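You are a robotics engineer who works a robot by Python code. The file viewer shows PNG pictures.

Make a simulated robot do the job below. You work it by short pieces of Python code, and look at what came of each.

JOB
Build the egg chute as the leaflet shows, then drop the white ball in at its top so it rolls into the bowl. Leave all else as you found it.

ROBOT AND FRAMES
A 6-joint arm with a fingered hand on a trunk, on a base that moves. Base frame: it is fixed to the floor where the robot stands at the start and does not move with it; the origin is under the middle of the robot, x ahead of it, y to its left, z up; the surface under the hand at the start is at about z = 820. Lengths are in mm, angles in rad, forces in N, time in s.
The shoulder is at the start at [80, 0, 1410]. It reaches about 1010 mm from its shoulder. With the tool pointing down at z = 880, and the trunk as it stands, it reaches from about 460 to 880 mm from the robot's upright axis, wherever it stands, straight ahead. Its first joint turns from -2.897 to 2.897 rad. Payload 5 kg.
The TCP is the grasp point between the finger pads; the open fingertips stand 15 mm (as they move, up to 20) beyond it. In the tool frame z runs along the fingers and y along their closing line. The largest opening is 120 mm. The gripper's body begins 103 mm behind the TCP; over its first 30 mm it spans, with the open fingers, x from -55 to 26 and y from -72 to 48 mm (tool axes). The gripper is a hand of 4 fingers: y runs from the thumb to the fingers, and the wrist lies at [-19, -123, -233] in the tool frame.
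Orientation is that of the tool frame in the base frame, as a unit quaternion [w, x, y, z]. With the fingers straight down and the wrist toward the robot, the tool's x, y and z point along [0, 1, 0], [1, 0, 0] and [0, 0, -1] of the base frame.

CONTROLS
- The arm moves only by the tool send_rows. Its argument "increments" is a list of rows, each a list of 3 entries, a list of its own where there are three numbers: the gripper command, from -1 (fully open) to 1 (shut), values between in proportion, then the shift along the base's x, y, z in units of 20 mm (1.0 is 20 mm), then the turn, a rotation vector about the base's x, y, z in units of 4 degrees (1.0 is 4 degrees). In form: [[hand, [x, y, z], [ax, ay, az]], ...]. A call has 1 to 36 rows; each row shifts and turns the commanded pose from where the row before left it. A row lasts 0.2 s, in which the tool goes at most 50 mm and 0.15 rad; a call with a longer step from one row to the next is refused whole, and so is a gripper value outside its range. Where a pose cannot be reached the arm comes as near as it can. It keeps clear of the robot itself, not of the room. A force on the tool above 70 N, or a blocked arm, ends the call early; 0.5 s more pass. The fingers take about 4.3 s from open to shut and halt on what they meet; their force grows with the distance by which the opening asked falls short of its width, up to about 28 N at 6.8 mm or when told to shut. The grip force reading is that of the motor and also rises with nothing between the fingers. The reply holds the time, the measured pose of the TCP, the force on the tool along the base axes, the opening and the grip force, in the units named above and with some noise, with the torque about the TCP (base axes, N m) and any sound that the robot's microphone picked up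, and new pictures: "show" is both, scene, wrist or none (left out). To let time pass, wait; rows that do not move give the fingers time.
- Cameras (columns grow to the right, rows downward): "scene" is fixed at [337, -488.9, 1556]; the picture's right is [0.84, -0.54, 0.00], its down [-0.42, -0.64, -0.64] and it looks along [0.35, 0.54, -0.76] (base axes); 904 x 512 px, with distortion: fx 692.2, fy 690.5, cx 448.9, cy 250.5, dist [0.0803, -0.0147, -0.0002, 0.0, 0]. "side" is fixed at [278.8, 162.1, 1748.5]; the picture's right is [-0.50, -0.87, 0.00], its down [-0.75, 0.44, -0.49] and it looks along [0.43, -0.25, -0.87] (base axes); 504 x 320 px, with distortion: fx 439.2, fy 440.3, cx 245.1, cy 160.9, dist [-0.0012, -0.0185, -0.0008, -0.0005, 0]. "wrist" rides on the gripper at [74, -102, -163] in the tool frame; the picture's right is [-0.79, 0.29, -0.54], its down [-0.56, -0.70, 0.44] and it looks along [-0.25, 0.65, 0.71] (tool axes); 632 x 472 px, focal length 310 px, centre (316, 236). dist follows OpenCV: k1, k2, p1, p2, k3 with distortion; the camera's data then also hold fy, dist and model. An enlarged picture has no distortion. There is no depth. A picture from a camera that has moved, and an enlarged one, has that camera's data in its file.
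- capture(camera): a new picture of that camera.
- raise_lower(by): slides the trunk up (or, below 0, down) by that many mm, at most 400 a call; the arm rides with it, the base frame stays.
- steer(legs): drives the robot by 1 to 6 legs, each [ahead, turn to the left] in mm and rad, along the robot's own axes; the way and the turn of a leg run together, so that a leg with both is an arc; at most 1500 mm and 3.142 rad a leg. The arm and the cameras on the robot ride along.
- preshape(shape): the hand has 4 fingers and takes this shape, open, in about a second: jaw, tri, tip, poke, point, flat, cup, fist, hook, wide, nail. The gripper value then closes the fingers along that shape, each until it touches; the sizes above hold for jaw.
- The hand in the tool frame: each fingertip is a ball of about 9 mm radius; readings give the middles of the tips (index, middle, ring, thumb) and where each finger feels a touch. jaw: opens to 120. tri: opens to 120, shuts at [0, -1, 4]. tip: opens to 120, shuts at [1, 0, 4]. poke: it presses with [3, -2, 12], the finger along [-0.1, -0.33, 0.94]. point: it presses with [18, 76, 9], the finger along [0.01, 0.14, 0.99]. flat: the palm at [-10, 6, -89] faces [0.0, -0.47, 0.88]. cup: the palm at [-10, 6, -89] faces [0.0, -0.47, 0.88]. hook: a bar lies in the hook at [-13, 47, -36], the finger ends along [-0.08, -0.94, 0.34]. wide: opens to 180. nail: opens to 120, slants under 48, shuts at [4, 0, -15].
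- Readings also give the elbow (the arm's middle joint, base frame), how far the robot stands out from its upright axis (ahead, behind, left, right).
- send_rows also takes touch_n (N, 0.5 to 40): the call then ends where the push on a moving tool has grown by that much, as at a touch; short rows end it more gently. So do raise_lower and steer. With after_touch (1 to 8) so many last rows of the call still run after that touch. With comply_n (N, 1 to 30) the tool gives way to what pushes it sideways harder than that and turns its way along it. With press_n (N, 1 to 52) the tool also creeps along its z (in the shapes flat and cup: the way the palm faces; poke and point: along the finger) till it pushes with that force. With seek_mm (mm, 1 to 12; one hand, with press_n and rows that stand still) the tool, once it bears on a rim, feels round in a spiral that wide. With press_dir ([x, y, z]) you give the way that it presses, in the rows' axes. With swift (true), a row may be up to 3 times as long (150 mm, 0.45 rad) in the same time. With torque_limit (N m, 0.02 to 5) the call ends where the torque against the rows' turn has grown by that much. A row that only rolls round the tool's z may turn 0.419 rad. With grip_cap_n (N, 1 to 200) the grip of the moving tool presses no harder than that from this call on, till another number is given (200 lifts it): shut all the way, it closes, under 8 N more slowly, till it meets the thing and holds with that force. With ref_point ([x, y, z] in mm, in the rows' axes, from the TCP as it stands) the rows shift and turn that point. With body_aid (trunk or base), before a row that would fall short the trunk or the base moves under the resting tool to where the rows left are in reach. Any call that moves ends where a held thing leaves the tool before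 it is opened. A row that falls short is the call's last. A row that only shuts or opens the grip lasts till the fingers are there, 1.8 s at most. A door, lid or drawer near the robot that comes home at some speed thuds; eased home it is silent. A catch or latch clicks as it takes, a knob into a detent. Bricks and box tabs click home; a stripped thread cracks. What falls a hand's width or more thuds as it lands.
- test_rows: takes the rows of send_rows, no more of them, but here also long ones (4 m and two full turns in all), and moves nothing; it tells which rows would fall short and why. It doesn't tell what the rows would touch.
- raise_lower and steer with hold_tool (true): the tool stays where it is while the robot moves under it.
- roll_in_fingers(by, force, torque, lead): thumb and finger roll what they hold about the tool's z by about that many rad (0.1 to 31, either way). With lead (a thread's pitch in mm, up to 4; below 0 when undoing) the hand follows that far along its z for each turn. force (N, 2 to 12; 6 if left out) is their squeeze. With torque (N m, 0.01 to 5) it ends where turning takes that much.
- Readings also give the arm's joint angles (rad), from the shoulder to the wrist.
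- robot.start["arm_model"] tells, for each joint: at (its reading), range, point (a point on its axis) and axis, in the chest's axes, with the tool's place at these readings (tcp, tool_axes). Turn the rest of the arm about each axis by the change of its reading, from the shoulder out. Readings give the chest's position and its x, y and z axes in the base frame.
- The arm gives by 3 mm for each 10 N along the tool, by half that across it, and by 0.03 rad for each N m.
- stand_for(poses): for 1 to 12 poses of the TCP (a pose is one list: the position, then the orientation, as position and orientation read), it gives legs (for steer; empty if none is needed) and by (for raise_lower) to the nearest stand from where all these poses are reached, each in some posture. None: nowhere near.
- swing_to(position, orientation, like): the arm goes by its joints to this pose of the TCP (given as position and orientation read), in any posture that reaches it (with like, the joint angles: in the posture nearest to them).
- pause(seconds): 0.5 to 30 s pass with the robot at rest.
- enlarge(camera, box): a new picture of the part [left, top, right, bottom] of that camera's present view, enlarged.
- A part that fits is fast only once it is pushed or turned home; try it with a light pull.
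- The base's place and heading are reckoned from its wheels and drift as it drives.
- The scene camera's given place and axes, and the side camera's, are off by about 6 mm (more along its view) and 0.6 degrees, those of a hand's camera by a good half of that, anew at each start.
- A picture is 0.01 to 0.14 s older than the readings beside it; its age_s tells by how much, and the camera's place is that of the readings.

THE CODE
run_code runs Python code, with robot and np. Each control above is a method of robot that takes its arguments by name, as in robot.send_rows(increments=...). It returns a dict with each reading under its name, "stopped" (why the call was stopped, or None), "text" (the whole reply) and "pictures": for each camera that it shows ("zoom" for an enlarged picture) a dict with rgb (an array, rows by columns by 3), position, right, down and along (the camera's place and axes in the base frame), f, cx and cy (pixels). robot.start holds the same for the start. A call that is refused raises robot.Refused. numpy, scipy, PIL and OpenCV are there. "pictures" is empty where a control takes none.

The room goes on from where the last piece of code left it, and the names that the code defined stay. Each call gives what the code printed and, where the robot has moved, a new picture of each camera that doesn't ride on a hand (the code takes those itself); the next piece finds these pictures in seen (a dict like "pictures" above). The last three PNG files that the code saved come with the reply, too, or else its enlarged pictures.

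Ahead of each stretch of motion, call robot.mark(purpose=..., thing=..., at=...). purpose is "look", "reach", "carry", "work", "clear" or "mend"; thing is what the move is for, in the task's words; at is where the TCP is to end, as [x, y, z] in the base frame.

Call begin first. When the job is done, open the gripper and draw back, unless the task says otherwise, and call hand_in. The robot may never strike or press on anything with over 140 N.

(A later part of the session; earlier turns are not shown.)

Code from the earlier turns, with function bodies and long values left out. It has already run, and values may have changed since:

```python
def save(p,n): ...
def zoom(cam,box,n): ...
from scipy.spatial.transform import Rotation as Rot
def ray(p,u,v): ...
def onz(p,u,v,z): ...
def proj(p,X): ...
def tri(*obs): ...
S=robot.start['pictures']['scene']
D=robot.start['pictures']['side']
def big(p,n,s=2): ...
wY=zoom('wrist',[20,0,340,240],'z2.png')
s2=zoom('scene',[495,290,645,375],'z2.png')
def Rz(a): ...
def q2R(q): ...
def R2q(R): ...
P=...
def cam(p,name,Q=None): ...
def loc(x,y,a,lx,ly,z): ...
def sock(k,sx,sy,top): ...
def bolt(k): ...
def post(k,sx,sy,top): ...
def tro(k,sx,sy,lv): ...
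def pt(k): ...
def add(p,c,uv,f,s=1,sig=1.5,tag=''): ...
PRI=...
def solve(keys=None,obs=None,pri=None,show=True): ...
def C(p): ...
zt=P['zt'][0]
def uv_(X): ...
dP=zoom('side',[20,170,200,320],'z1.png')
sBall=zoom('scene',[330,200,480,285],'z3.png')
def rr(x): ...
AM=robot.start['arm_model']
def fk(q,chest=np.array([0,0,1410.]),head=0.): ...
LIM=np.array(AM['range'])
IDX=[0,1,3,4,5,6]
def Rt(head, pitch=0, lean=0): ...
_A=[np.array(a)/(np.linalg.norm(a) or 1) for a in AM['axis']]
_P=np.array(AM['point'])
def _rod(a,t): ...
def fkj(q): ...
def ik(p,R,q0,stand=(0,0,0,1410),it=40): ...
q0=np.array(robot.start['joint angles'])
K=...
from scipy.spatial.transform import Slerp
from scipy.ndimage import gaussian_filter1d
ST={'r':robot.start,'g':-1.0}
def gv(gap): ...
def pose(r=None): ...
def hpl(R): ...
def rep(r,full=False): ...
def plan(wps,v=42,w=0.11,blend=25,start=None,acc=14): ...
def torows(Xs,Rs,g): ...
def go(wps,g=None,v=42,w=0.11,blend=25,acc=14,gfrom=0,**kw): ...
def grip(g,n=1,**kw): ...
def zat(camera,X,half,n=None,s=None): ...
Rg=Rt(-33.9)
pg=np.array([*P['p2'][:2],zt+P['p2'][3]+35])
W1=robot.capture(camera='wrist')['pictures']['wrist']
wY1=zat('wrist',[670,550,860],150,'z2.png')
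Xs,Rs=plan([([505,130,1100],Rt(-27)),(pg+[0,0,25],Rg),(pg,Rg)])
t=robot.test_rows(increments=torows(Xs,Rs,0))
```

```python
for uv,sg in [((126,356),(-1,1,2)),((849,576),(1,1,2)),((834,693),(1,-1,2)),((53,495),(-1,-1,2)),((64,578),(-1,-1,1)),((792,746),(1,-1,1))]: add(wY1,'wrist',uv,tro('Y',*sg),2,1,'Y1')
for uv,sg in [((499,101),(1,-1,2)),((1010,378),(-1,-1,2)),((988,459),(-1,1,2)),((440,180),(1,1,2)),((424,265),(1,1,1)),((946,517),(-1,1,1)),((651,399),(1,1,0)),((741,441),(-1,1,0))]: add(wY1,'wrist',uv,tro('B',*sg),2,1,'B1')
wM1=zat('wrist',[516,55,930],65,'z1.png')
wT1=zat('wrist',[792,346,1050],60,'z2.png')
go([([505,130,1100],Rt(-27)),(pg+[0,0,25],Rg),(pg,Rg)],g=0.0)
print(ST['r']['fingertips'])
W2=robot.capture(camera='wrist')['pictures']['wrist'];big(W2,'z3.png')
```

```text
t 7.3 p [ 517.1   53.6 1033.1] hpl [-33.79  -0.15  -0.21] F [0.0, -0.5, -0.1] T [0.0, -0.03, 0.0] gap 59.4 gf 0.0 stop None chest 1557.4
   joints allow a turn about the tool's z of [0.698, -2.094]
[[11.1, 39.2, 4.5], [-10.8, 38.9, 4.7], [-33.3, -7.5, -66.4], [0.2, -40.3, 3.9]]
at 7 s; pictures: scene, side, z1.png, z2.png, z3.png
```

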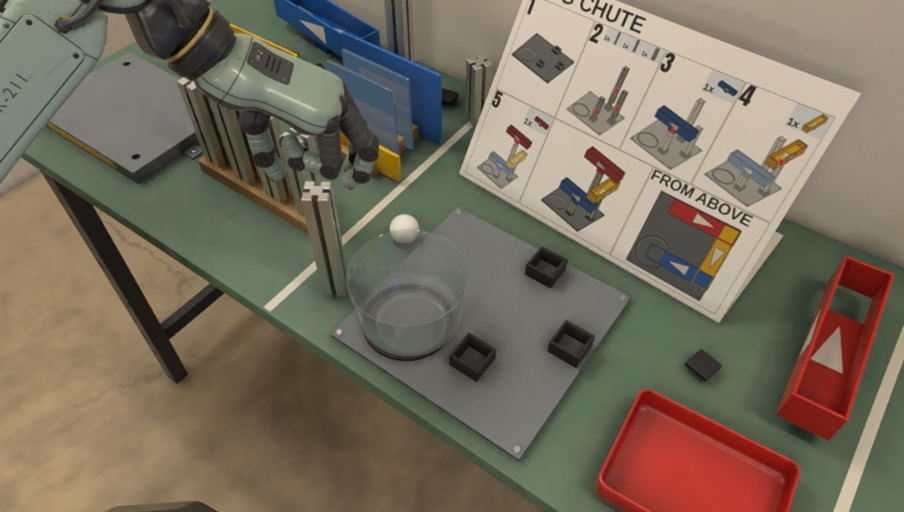

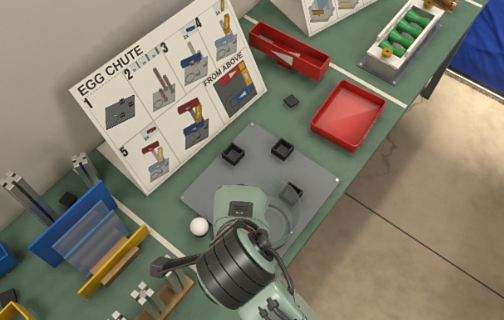

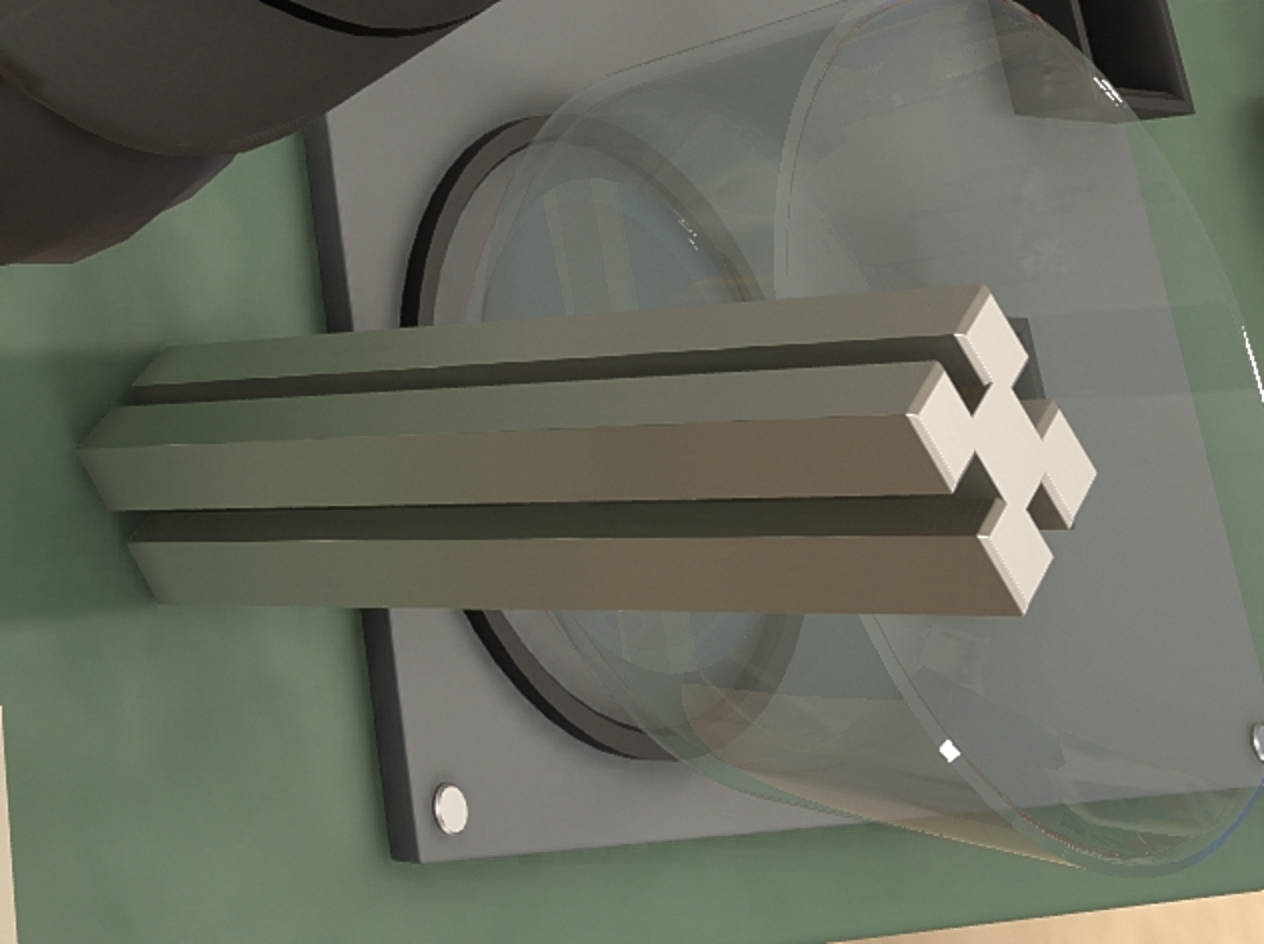

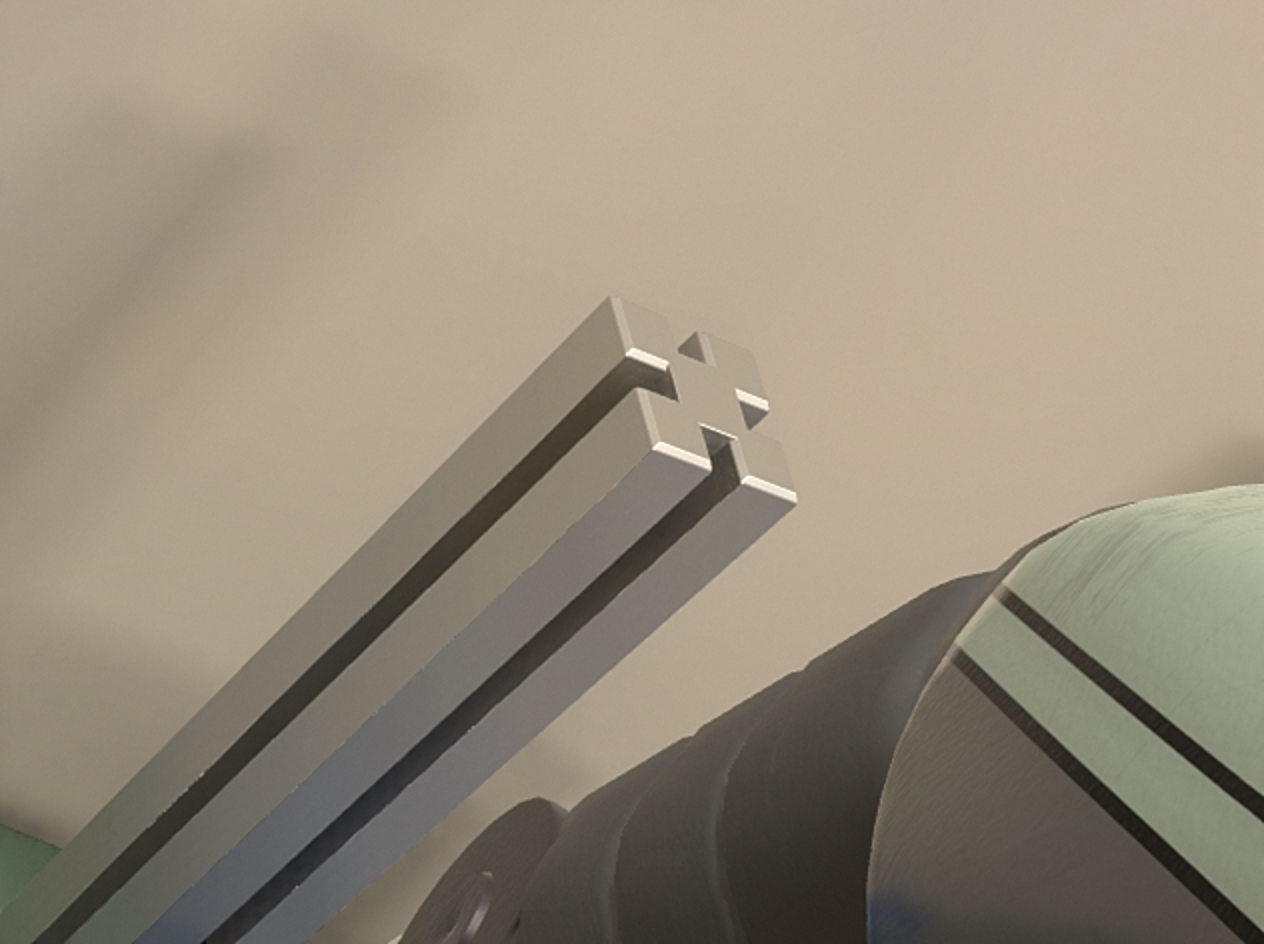

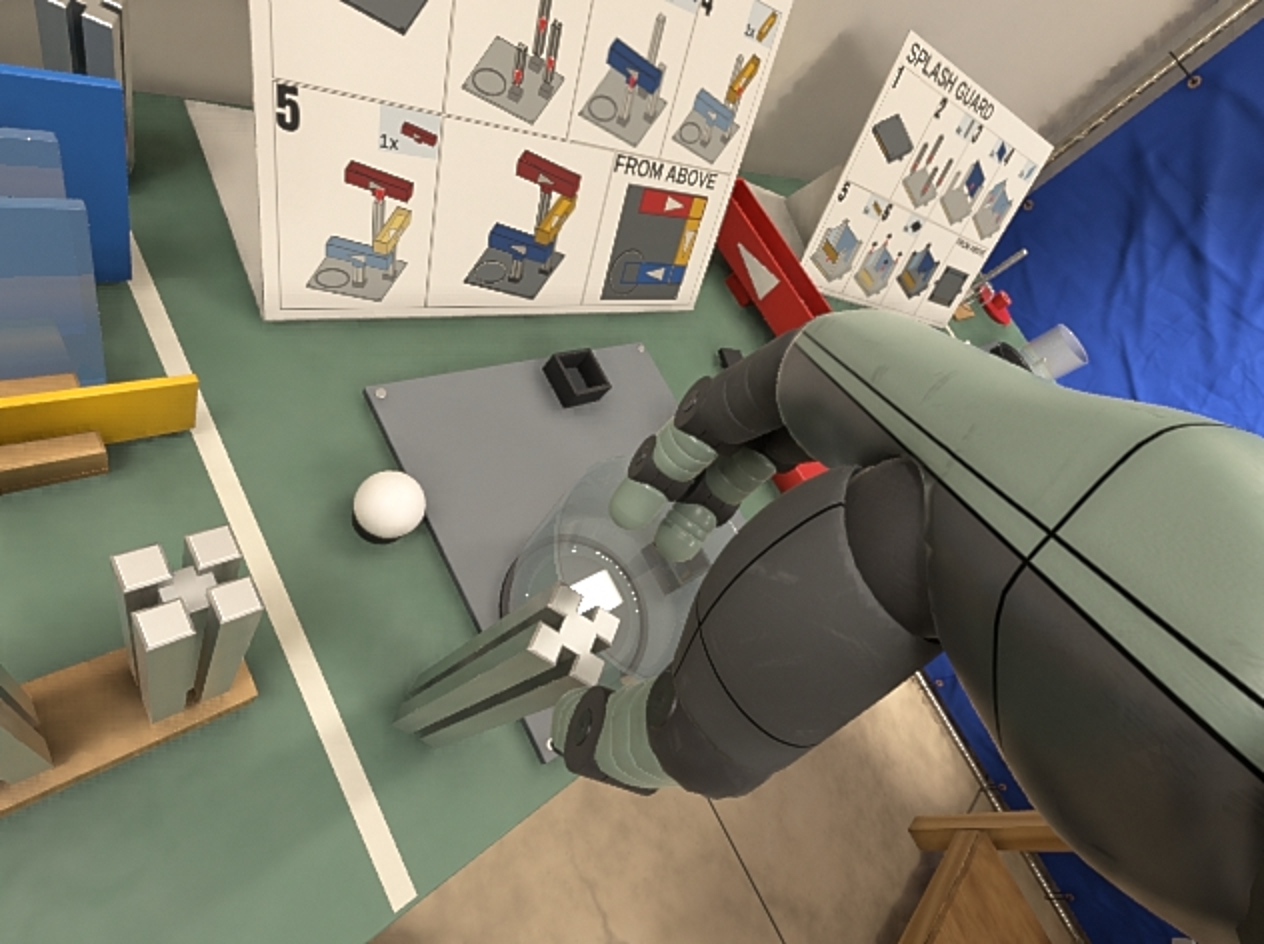

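```python
for uv,sg in [((987,284),(1,1,1)),((1098,472),(1,-1,1)),((1023,615),(-1,-1,1)),((905,415),(-1,1,1)),((166,345),(1,1,0)),((77,450),(-1,1,0)),((158,604),(-1,-1,0))]: add(wM1,'wrist',uv,post('p2',*sg),2,1.5,'p2w1')
add(wM1,'wrist',(453,809),bolt('bSW'),2,1.5,'bw1')
for uv,sg in [((611,296),(1,1,1)),((652,449),(-1,1,1)),((798,502),(-1,-1,1)),((752,349),(1,-1,1))]: add(wT1,'wrist',uv,post('p3',*sg),2,1.5,'p3w1')
wM2=zat('wrist',[516,55,940],75,'z1.png')
wK2=zat('wrist',[745,0,835],90,'z2.png')
sH=zat('scene',[520,52,1060],110,'z3.png');rH=ST['r']
for i in range(4):
    a=robot.capture(camera='wrist')['pictures']['wrist'];print(a['position'],np.round(a['along'],4).tolist())
```

```text
[ 473.9  172.3 1196.8] [0.4018, -0.57, -0.7166]
[ 473.9  172.3 1196.8] [0.4018, -0.57, -0.7166]
[ 473.9  172.3 1196.8] [0.4018, -0.57, -0.7166]
[ 473.9  172.3 1196.8] [0.4018, -0.57, -0.7166]
at 7 s; pictures: z1.png, z2.png, z3.png
```

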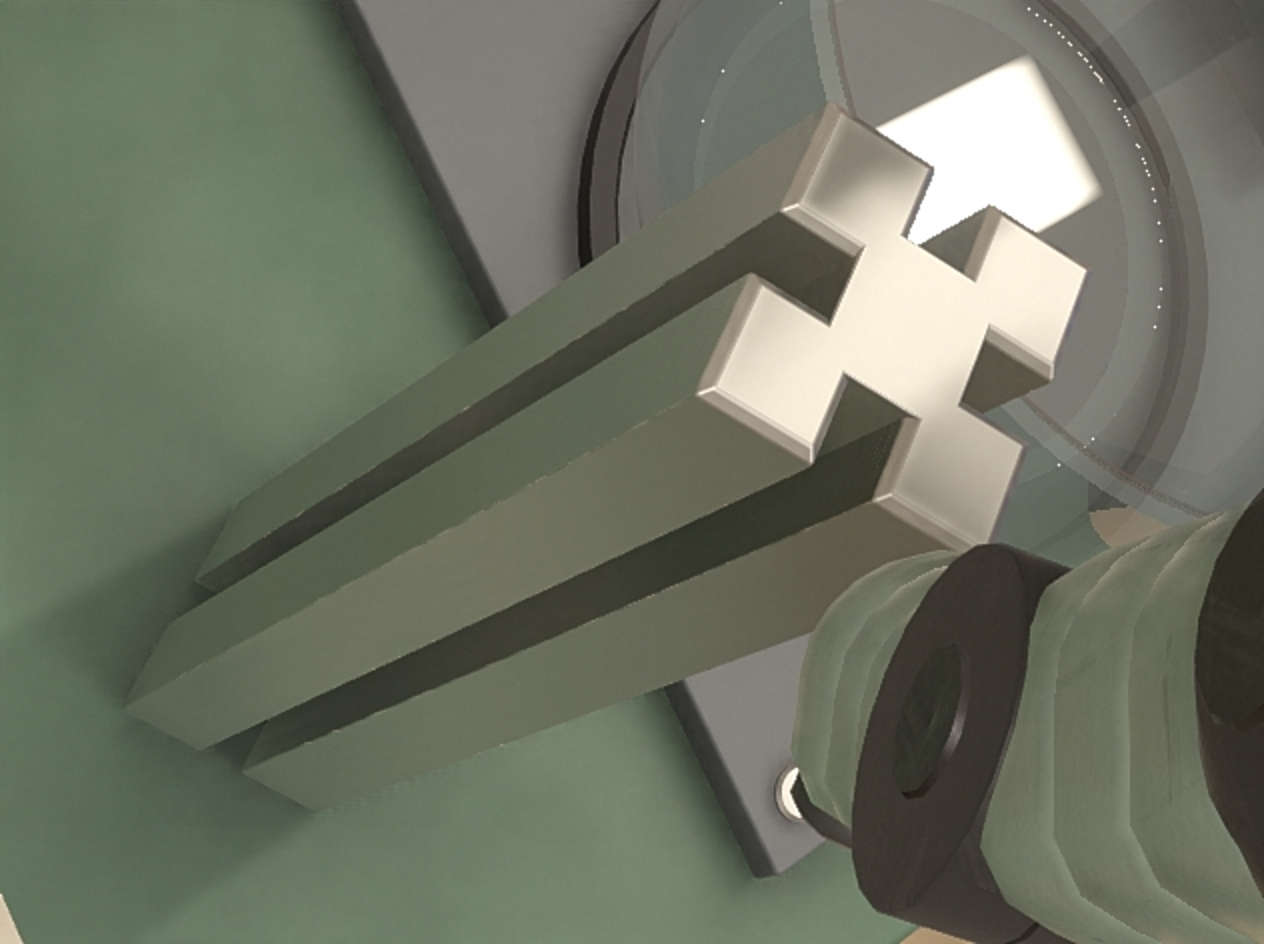

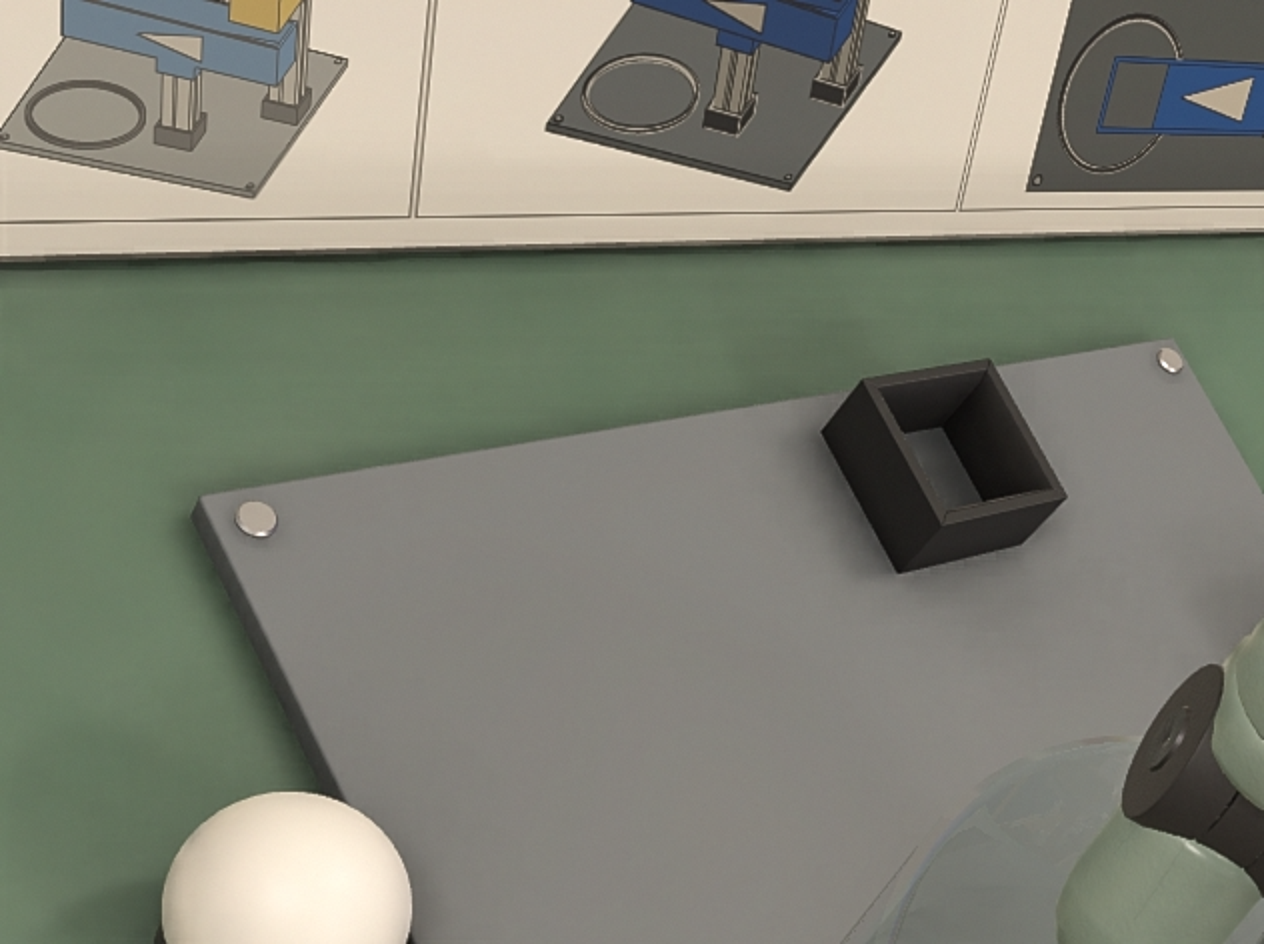

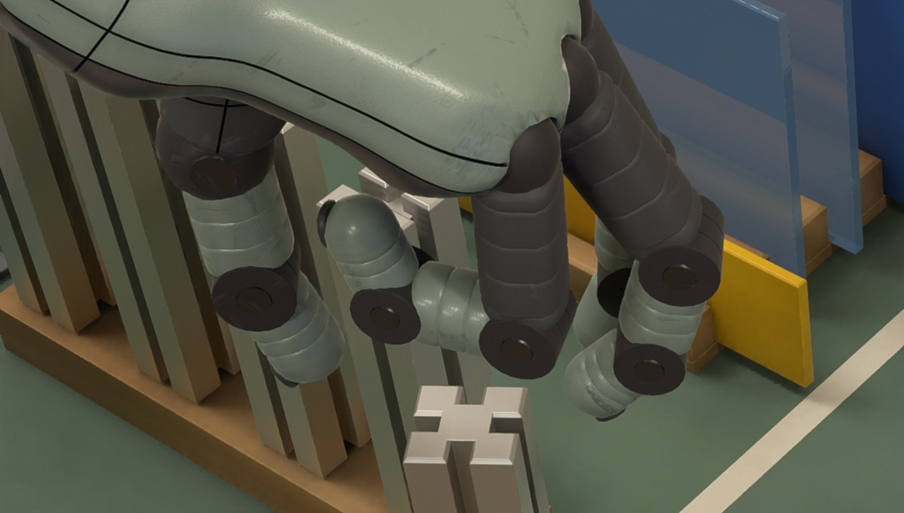

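```python
def skey(p): return 'n'+'_'.join('%d'%round(x*10) for x in p['position'])
def cam(p,name,Q=None):
    Q=Q or P; c=Q[name]
    if name=='wrist' and skey(p) in Q: c=c+Q[skey(p)]
    R=np.array([p['right'],p['down'],p['along']]).T
    R2=R@Rot.from_rotvec(np.radians(c[3:])).as_matrix()
    q=dict(p); q['position']=np.array(p['position'])+R@c[:3]; q['right'],q['down'],q['along']=R2.T
    return q
def station(p):
    k=skey(p)
    if k not in P: P[k]=np.zeros(6);PRI.append(lambda Q,k=k:Q[k]/np.array([.6,.6,.6,.1,.1,.1]))
for p in [wY,wY1,wM2]: station(p)
for uv,sg in [((830,100),(1,1,1)),((1088,271),(1,-1,1)),((696,393),(-1,1,1)),((236,504),(1,1,0)),((124,705),(-1,1,0)),((316,812),(-1,-1,0))]: add(wM2,'wrist',uv,post('p2',*sg),2,1.5,'p2w2')
add(wK2,'wrist',(257,518),bolt('bNW'),2,1,'bw2');add(wK2,'wrist',(1170,359),bolt('bNE'),2,1,'bw2')
for uv,sg in [((864,379),(1,1,1)),((989,359),(1,-1,1)),((1067,497),(-1,-1,1)),((944,526),(-1,1,1)),((821,432),(1,1,0)),((898,574),(-1,1,0))]: add(wK2,'wrist',uv,sock('k3',*sg),2,1,'k3w2')
pH,RH=pose(rH);tH=pH+np.array(rH['fingertips'])@RH.T
add(sH,'scene',(307,346),lambda Q:tH[3],1,5,'th2');add(sH,'scene',(598,384),lambda Q:tH[1],1,5,'mid2')
add(W2,'wrist',(634,505),lambda Q:tH[0],2,1.5,'idx w2');add(W2,'wrist',(677,539),lambda Q:tH[1],2,1.5,'mid w2')
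P['ball']=np.array([635,77,845.]);add(sBall,'scene',(447,174),pt('ball'),tag='ball');add(dP,'side',(884,239),pt('ball'),2,1,'ball');add(W2,'wrist',(389,504),pt('ball'),2,.7,'ball')
solve()
def intool(p,u,v,xt,r):
    o,d=ray(C(p),u,v);pp,RR=pose(r);o=RR.T@(o-pp);d=RR.T@d;return o+d*(xt-o[0])/d[0]
for n,a in [('PIP',(679,277,-23)),('DIP',(648,375,-21)),('PIP edge',(724,250,-12)),('th IP',(255,300,-11)),('th MCP',(208,170,-12)),('ring PIP',(516,352,-46)),('ring DIP',(382,318,-44))]: print(n,intool(sH,*a,rH))
```

```text
scene [ 2.65  3.49  8.44  0.16  0.   -0.05] +- [1.44 1.06 2.25 0.06 0.08 0.09]
side [-1.16  1.07  0.04  0.26 -0.2   0.35] +- [1.26 1.25 1.87 0.07 0.09 0.11]
wrist [-0.33 -2.27 -2.1  -0.23  0.07 -0.22] +- [0.88 0.86 1.06 0.09 0.09 0.1 ]
zt [821.08] +- [1.14]
pl [21.12 39.6   7.73 29.16  9.07] +- [0.17 0.14 0.42 0.41 0.51]
k1 [ 600.7  -138.18] +- [0.84 1.03]
k2 [ 710.35 -186.63] +- [1.06 1.24]
k3 [758.79 -76.94] +- [1.07 1.11]
bNE [ 816.09 -163.62] +- [1.3  1.36]
bNW [722.82  77.1 ] +- [1.06 0.98]
bSW [486.65 -14.48] +- [0.69 0.83]
bSE [ 579.77 -255.24] +- [1.06 1.32]
pw [29.56] +- [0.12]
p1 [866.04 239.1   -6.26 110.94] +- [1.32 1.18 0.46 0.48]
p2 [516.61  56.14 -34.07 178.6 ] +- [0.6  0.71 0.28 0.63]
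p3 [791.24 346.61  30.83 246.96] +- [1.24 1.15 0.4  0.9 ]
td [52.49 21.99 69.16 39.83] +- [0.29 0.35 0.37 0.37]
Y [597.07 556.91 -67.8  225.35] +- [1.15 1.41 0.15 0.77]
B [758.8  558.58 103.04 224.94] +- [1.45 1.53 0.19 0.81]
R [ 950.86 -357.     24.01  224.65] +- [1.74 1.91 0.15 0.76]
leafTL [ 911.99  189.15 1085.57] +- [2.82 1.7  1.13]
n3498_4617_11564 [ 0.14  0.12  0.23 -0.03  0.03 -0.07] +- [0.54 0.49 0.47 0.08 0.08 0.07]
n3498_4604_13038 [-0.02 -0.13 -0.15 -0.02 -0.05  0.07] +- [0.52 0.5  0.48 0.07 0.07 0.07]
n4739_1723_11968 [-0.14 -0.14 -0.12  0.01  0.03 -0.04] +- [0.53 0.53 0.53 0.07 0.08 0.08]
ball [634.71  78.61 844.13] +- [0.87 0.96 1.33]
rms 0.4770252080416493
PIP [-23.   65.2 -43.3]
DIP [-21.    54.02  -7.8 ]
PIP edge [-12.    75.34 -42.53]
th IP [-11.   -45.83 -22.69]
th MCP [-12.   -48.42 -66.03]
ring PIP [-46.    27.4  -39.12]
ring DIP [-44.    -4.   -47.85]
at 7 s; pictures: none, as the robot has not moved
```

```python
zt=P['zt'][0]
Rg=Rt(P['p2'][2]);pg=np.array([*P['p2'][:2],zt+P['p2'][3]-18])
go([(pg,Rg)],g=gv(42),v=20,acc=8)
r=grip(1.0,2);print(r['text'])
rG2=r
wG=zat('wrist',pg+[0,0,-20],75,'z1.png');sG=zat('scene',pg+[0,0,-70],140,'z2.png')
```

```text
t 8.7 p [516.8  59.  982.3] hpl [-33.79  -0.15  -0.21] F [-0.8, -0.9, 0.0] T [-0.01, 0.0, -0.03] gap 41.6 gf 0.0 stop None chest 1557.4
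   joints allow a turn about the tool's z of [0.873, -2.443]
t 10.6 p [516.5  59.2 982.1] hpl [-33.79  -0.15  -0.21] F [-0.3, 0.1, 0.5] T [0.01, -0.01, 0.03] gap 22.6 gf 28.6 stop None chest 1557.4
   mean force [0.01, 0.02, 0.11]
   touch [[11.2, 14.2, 4.8], [-11.5, 14.2, 4.1], None, [0.5, -16.1, 2.9]]
   joints allow a turn about the tool's z of [0.873, -2.443]
  tips [[10.8, 20.1, 4.9], [-12.2, 20.1, 4.3], [-32.7, -7.9, -73.3], [0.3, -23.6, 3.2]]
clock: 10.6
position: [516.5, 59.2, 982.1]
orientation: [-0.002, 0.882, 0.471, 0.001]
force: [-0.3, 0.1, 0.5]
mean force: [0.01, 0.02, 0.11]
wrist_torque: [0.01, -0.01, 0.03]
finger_gap: 22.6
gripper_force: 28.6
shape: tri
fingertips: [[10.8, 20.1, 4.9], [-12.2, 20.1, 4.3], [-32.7, -7.9, -73.3], [0.3, -23.6, 3.2]]
touch: [[11.2, 14.2, 4.8], [-11.5, 14.2, 4.1], -, [0.5, -16.1, 2.9]]
joint angles: [-0.328, -0.079, 0.0, 1.96, -0.499, -1.466, 0.867]
elbow: [84.6, 3.7, 1149.5]
joints allow a turn about the tool's z of: [0.873, -2.443]
trunk travel left (down, up): [-837.0, 3.0]
robot x, y, heading: [3.8, -2.2, -0.005]
stands out: [573.0, 296.0, 338.0, 338.0]
chest position: [0.7, -1.0, 1557.4]
chest axes: [[1.0, 0.0, -0.0001], [0.0, 1.0, 0.0], [0.0001, 0.0, 1.0]]
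at 11 s; pictures: scene, side, z1.png, z2.png
```

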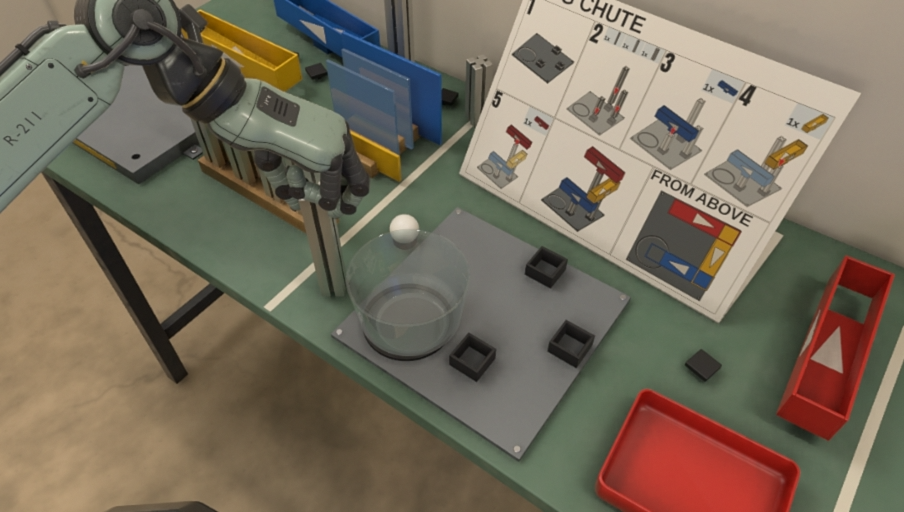

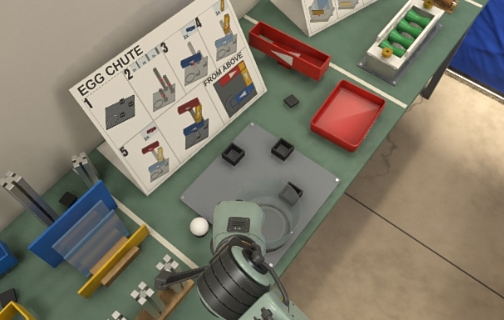

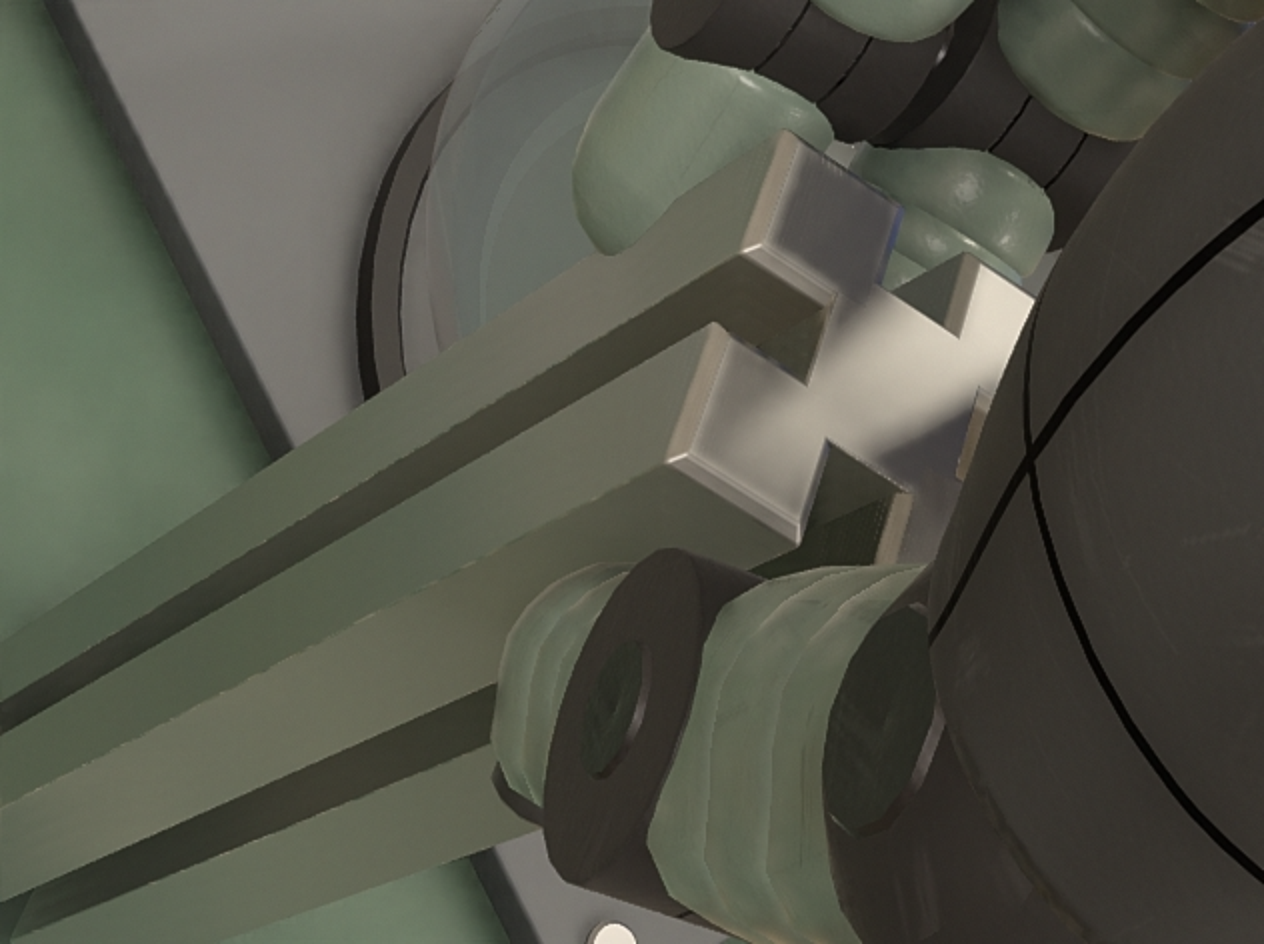

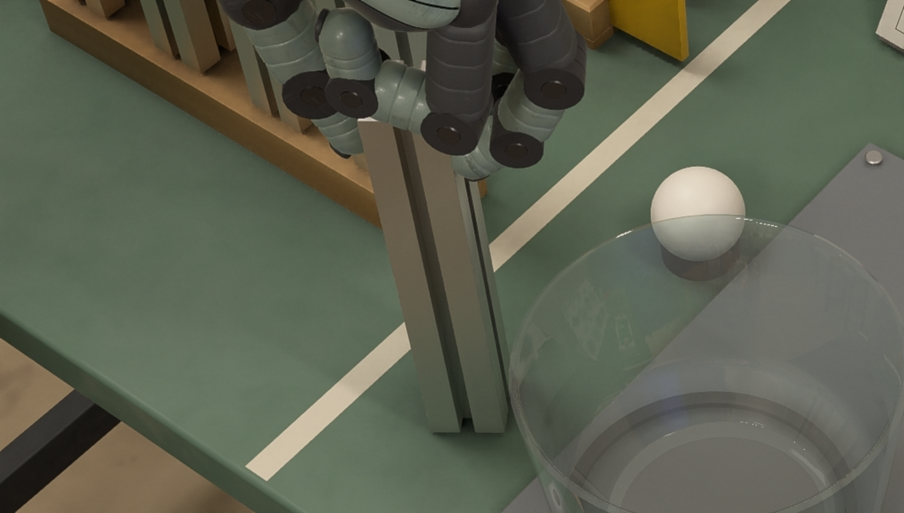

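```python
ST['cmd']=(np.array([516.3,58.3,982.2]),Rt(-33.9,-0.1,-0.15))
def go(wps,g=None,v=42,w=0.11,blend=25,acc=14,gfrom=0,test=False,**kw):
    Xs,Rs=plan(wps,v,w,blend,start=ST['cmd'],acc=acc);g=ST['g'] if g is None else g
    gs=[ST['g'] if i<gfrom else g for i in range(len(Xs)-1)]
    rows=torows(Xs,Rs,gs)
    assert len(rows)<=36,len(rows)
    t=robot.test_rows(increments=rows)['text']
    if test or not t.startswith('every row is in reach'):
        print(len(rows),t)
        if test: return Xs,Rs
        raise Exception('not in reach')
    ST['g']=g
    r=robot.send_rows(increments=rows,**kw);rep(r)
    ST['cmd']=(Xs[-1],Rs[-1]) if r['stopped'] is None else pose(r)
    return r
def trunk(by,**kw):
    z0=ST['r']['chest position'][2];r=robot.raise_lower(by=by,**kw);rep(r)
    if not kw.get('hold_tool'): ST['cmd']=(ST['cmd'][0]+[0,0,r['chest position'][2]-z0],ST['cmd'][1])
    return r
pp,RR=pose(rG2);off=RR.T@(np.array([*P['p2'][:2],zt])-pp);print('post bottom in tool',off)
off[1]=-1.0
Rp=Rt(21.1);zs=zt+P['pl'][3];pp2=np.array([*P['k2'],zs+14])-Rp@off;print(pp2)
robot.mark(purpose='carry',thing='middle post',at=[float(pp2[0]),float(pp2[1]),990])
go([([516.3,58.3,1125],Rt(-33.9)),([pp2[0]-25,pp2[1]+32,1115],Rt(18)),(pp2+[0,0,50],Rp),(pp2,Rp)],blend=20)
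pp,RR=pose();B_=pp+RR@off
sI=zat('scene',B_+[0,0,10],80,'z1.png');wI=zat('wrist',B_+[0,0,70],95,'z2.png');dI=zat('side',B_,42,'z3.png')
```

```text
post bottom in tool [ -3.06   2.21 161.  ]
[ 710.18 -183.41 1025.25]
t 14.6 p [ 710.7 -181.3 1025.2] hpl [20.78  0.29  0.22] F [-0.5, 0.1, -1.4] T [0.01, -0.05, -0.03] gap 22.4 gf 28.2 stop None chest 1557.4
   touch [[11.5, 14.3, 5.4], [-12.3, 14.2, 4.0], None, [-0.1, -15.2, 3.3]]
   joints allow a turn about the tool's z of [2.443, -0.873]
at 15 s; pictures: scene, side, z1.png, z2.png, z3.png
```

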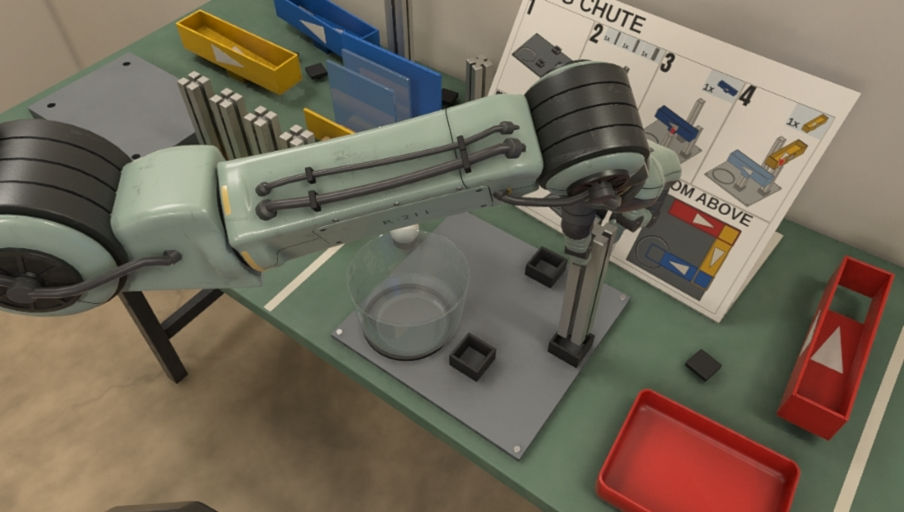

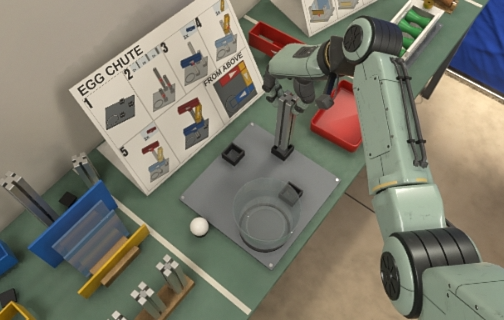

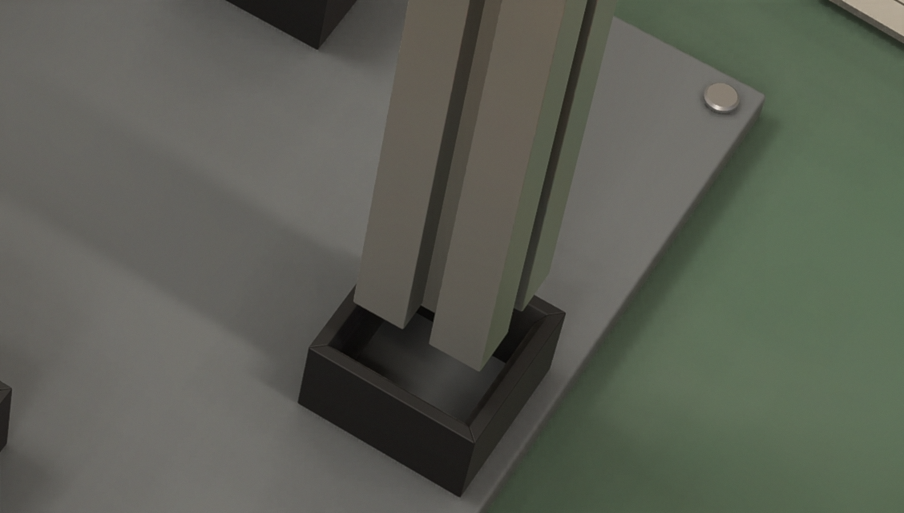

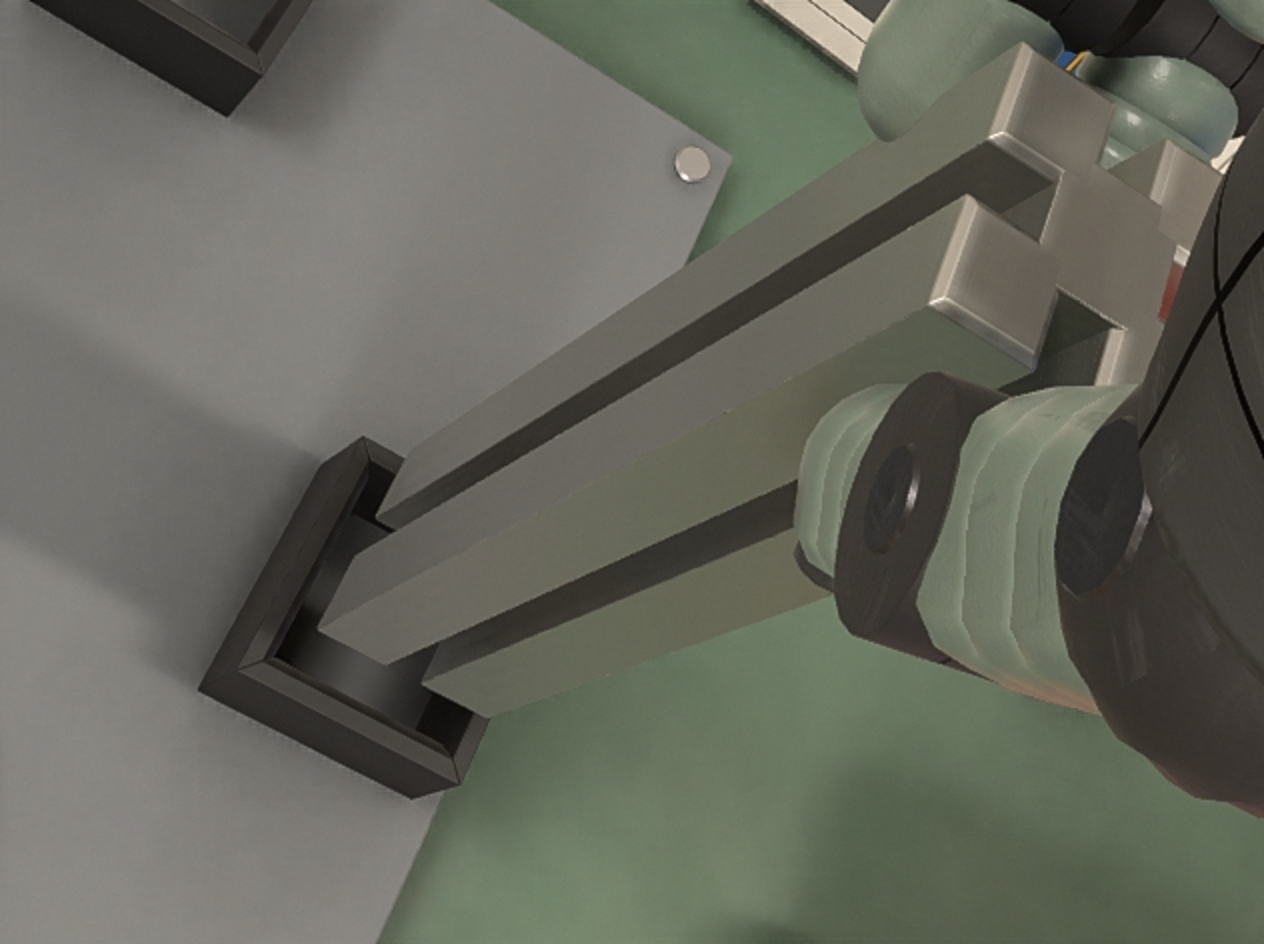

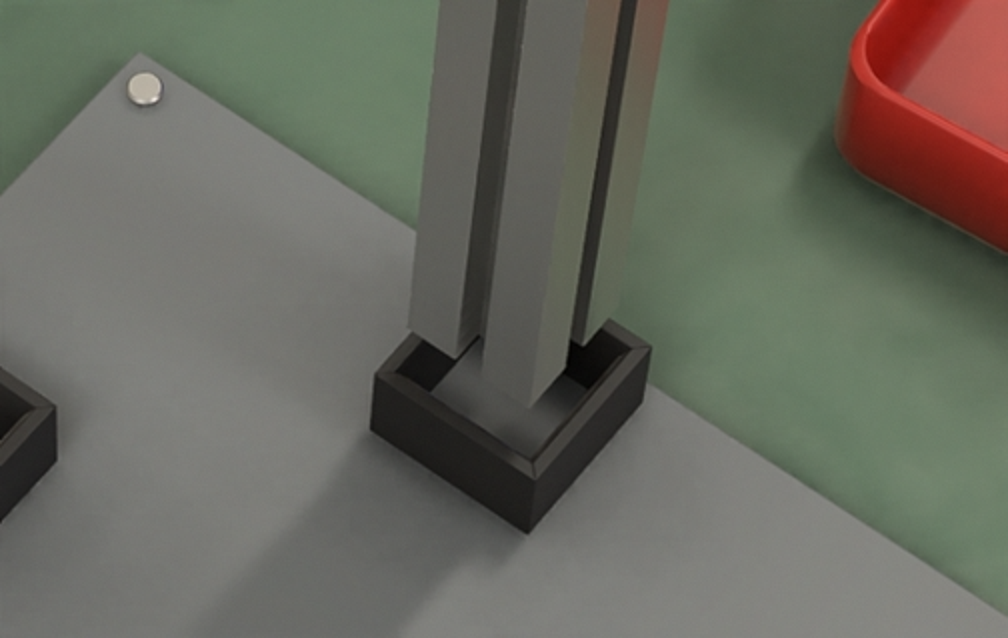

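```python
def hR(h): return Rot.from_rotvec(np.radians([h[4],h[5],0])).as_matrix()@Rz(np.radians(h[3]))
def hpost(k,src,sx,sy,top): return lambda Q: Q[k][:3]+hR(Q[k])@np.array([sx*Q['pw'][0]/2,sy*Q['pw'][0]/2,(Q[src][3]-.7)*top])
P['h2']=np.array([*B_,21,0,0]);station(wI)
for uv,sg in [((355,301),(-1,1,0)),((480,371),(-1,-1,0)),((549,273),(1,-1,0))]: add(sI,'scene',uv,hpost('h2','p2',*sg),tag='h2')
for uv,sg in [((408,328),(1,1,0)),((529,408),(-1,1,0)),((620,308),(-1,-1,0))]: add(dI,'side',uv,hpost('h2','p2',*sg),2,1,'h2')
for uv,sg in [((415,447),(1,1,0)),((317,629),(-1,1,0)),((488,719),(-1,-1,0)),((1021,42),(1,1,1)),((927,305),(-1,1,1))]: add(wI,'wrist',uv,hpost('h2','p2',*sg),2,1,'h2')
for uv,sg in [((363,436),(1,1,1)),((239,669),(-1,1,1)),((460,785),(-1,-1,1)),((198,689),(-1,1,0)),((412,799),(-1,-1,0)),((321,464),(1,1,0))]: add(wI,'wrist',uv,sock('k2',*sg),2,1,'k2w')
add(wI,'wrist',(693,162),bolt('bNE'),2,1,'bw3');add(wI,'wrist',(228,117),sock('k3',-1,-1,0),2,1,'k3w3')
solve(show=False)
for k in ['wrist','zt','pl','k1','k2','k3','h2']: print(k,P[k])
print('offset',P['h2'][:2]-P['k2'])
# inner size of socket
a=[onz(C(s2),*q,P['zt'][0]+P['pl'][2]) for q in [(425,263)]];print(Rz(-np.radians(P['pl'][0]))@(a[0]-[*P['k2'],0]))
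```

```text
wrist [-0.5  -2.52 -2.25 -0.23  0.08 -0.22]
zt [820.91]
pl [21.12 39.63  7.68 29.14  9.02]
k1 [ 600.85 -138.46]
k2 [ 710.59 -186.96]
k3 [759.11 -77.18]
h2 [ 712.06 -186.62  864.85   20.97   -0.55   -1.1 ]
offset [1.47 0.34]
[ 15.45  15.17 828.59]
at 15 s; pictures: none, as the robot has not moved
```

```python
zt=P['zt'][0]
def corr(h,target,yaw):
    dR=Rz(np.radians(yaw))@hR(h).T;pc,Rc=ST['cmd']
    return np.array(target)+dR@(pc-h[:3]),dR@Rc
zf=zt+P['pl'][2];zs=zt+P['pl'][3]
pa,Ra=corr(P['h2'],[*P['k2'],zs+5],21.1);print(pa,hpl(Ra))
r=go([(pa,Ra),(pa+[0,0,zf-zs-5-3],Ra)],v=5,acc=5,blend=1,touch_n=9);print(r['text'])
print('expected seat z',pa[2]+zf-zs-5)
sI=zat('scene',[*P['k2'],870],80,'z1.png');wI=zat('wrist',[*P['k2'],900],95,'z2.png')
```

```text
[ 711.79 -185.28 1015.48] [21.23 -0.83 -0.91]
t 16.7 p [ 711.  -184.2  988.9] hpl [21.19 -0.16 -0.44] F [-1.4, 0.8, 7.1] T [0.01, 0.03, 0.02] gap 22.2 gf 27.9 stop None chest 1556.6
   touch [[11.8, 14.1, 4.7], [-11.2, 13.7, 4.4], None, [1.2, -16.0, 2.3]]
   joints allow a turn about the tool's z of [2.269, -0.698]
clock: 16.7
position: [711.0, -184.2, 988.9]
orientation: [-0.004, 0.565, 0.825, 0.001]
force: [-1.4, 0.8, 7.1]
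wrist_torque: [0.01, 0.03, 0.02]
finger_gap: 22.2
gripper_force: 27.9
shape: tri
fingertips: [[12.3, 19.6, 6.0], [-11.0, 20.0, 4.4], [-32.8, -4.8, -78.2], [0.3, -23.6, 3.2]]
touch: [[11.8, 14.1, 4.7], [-11.2, 13.7, 4.4], -, [1.2, -16.0, 2.3]]
joint angles: [0.442, 0.536, 0.0, 1.134, 0.483, -1.239, -0.869]
elbow: [297.8, -100.6, 1228.5]
joints allow a turn about the tool's z of: [2.269, -0.698]
trunk travel left (down, up): [-837.0, 3.0]
robot x, y, heading: [3.8, -2.2, -0.005]
stands out: [783.0, 296.0, 338.0, 338.0]
chest position: [-0.9, -0.2, 1556.6]
chest axes: [[1.0, 0.0, 0.0009], [0.0, 1.0, -0.0002], [-0.0009, 0.0002, 1.0]]
expected seat z 989.0211627520333
at 17 s; pictures: scene, side, z1.png, z2.png
```

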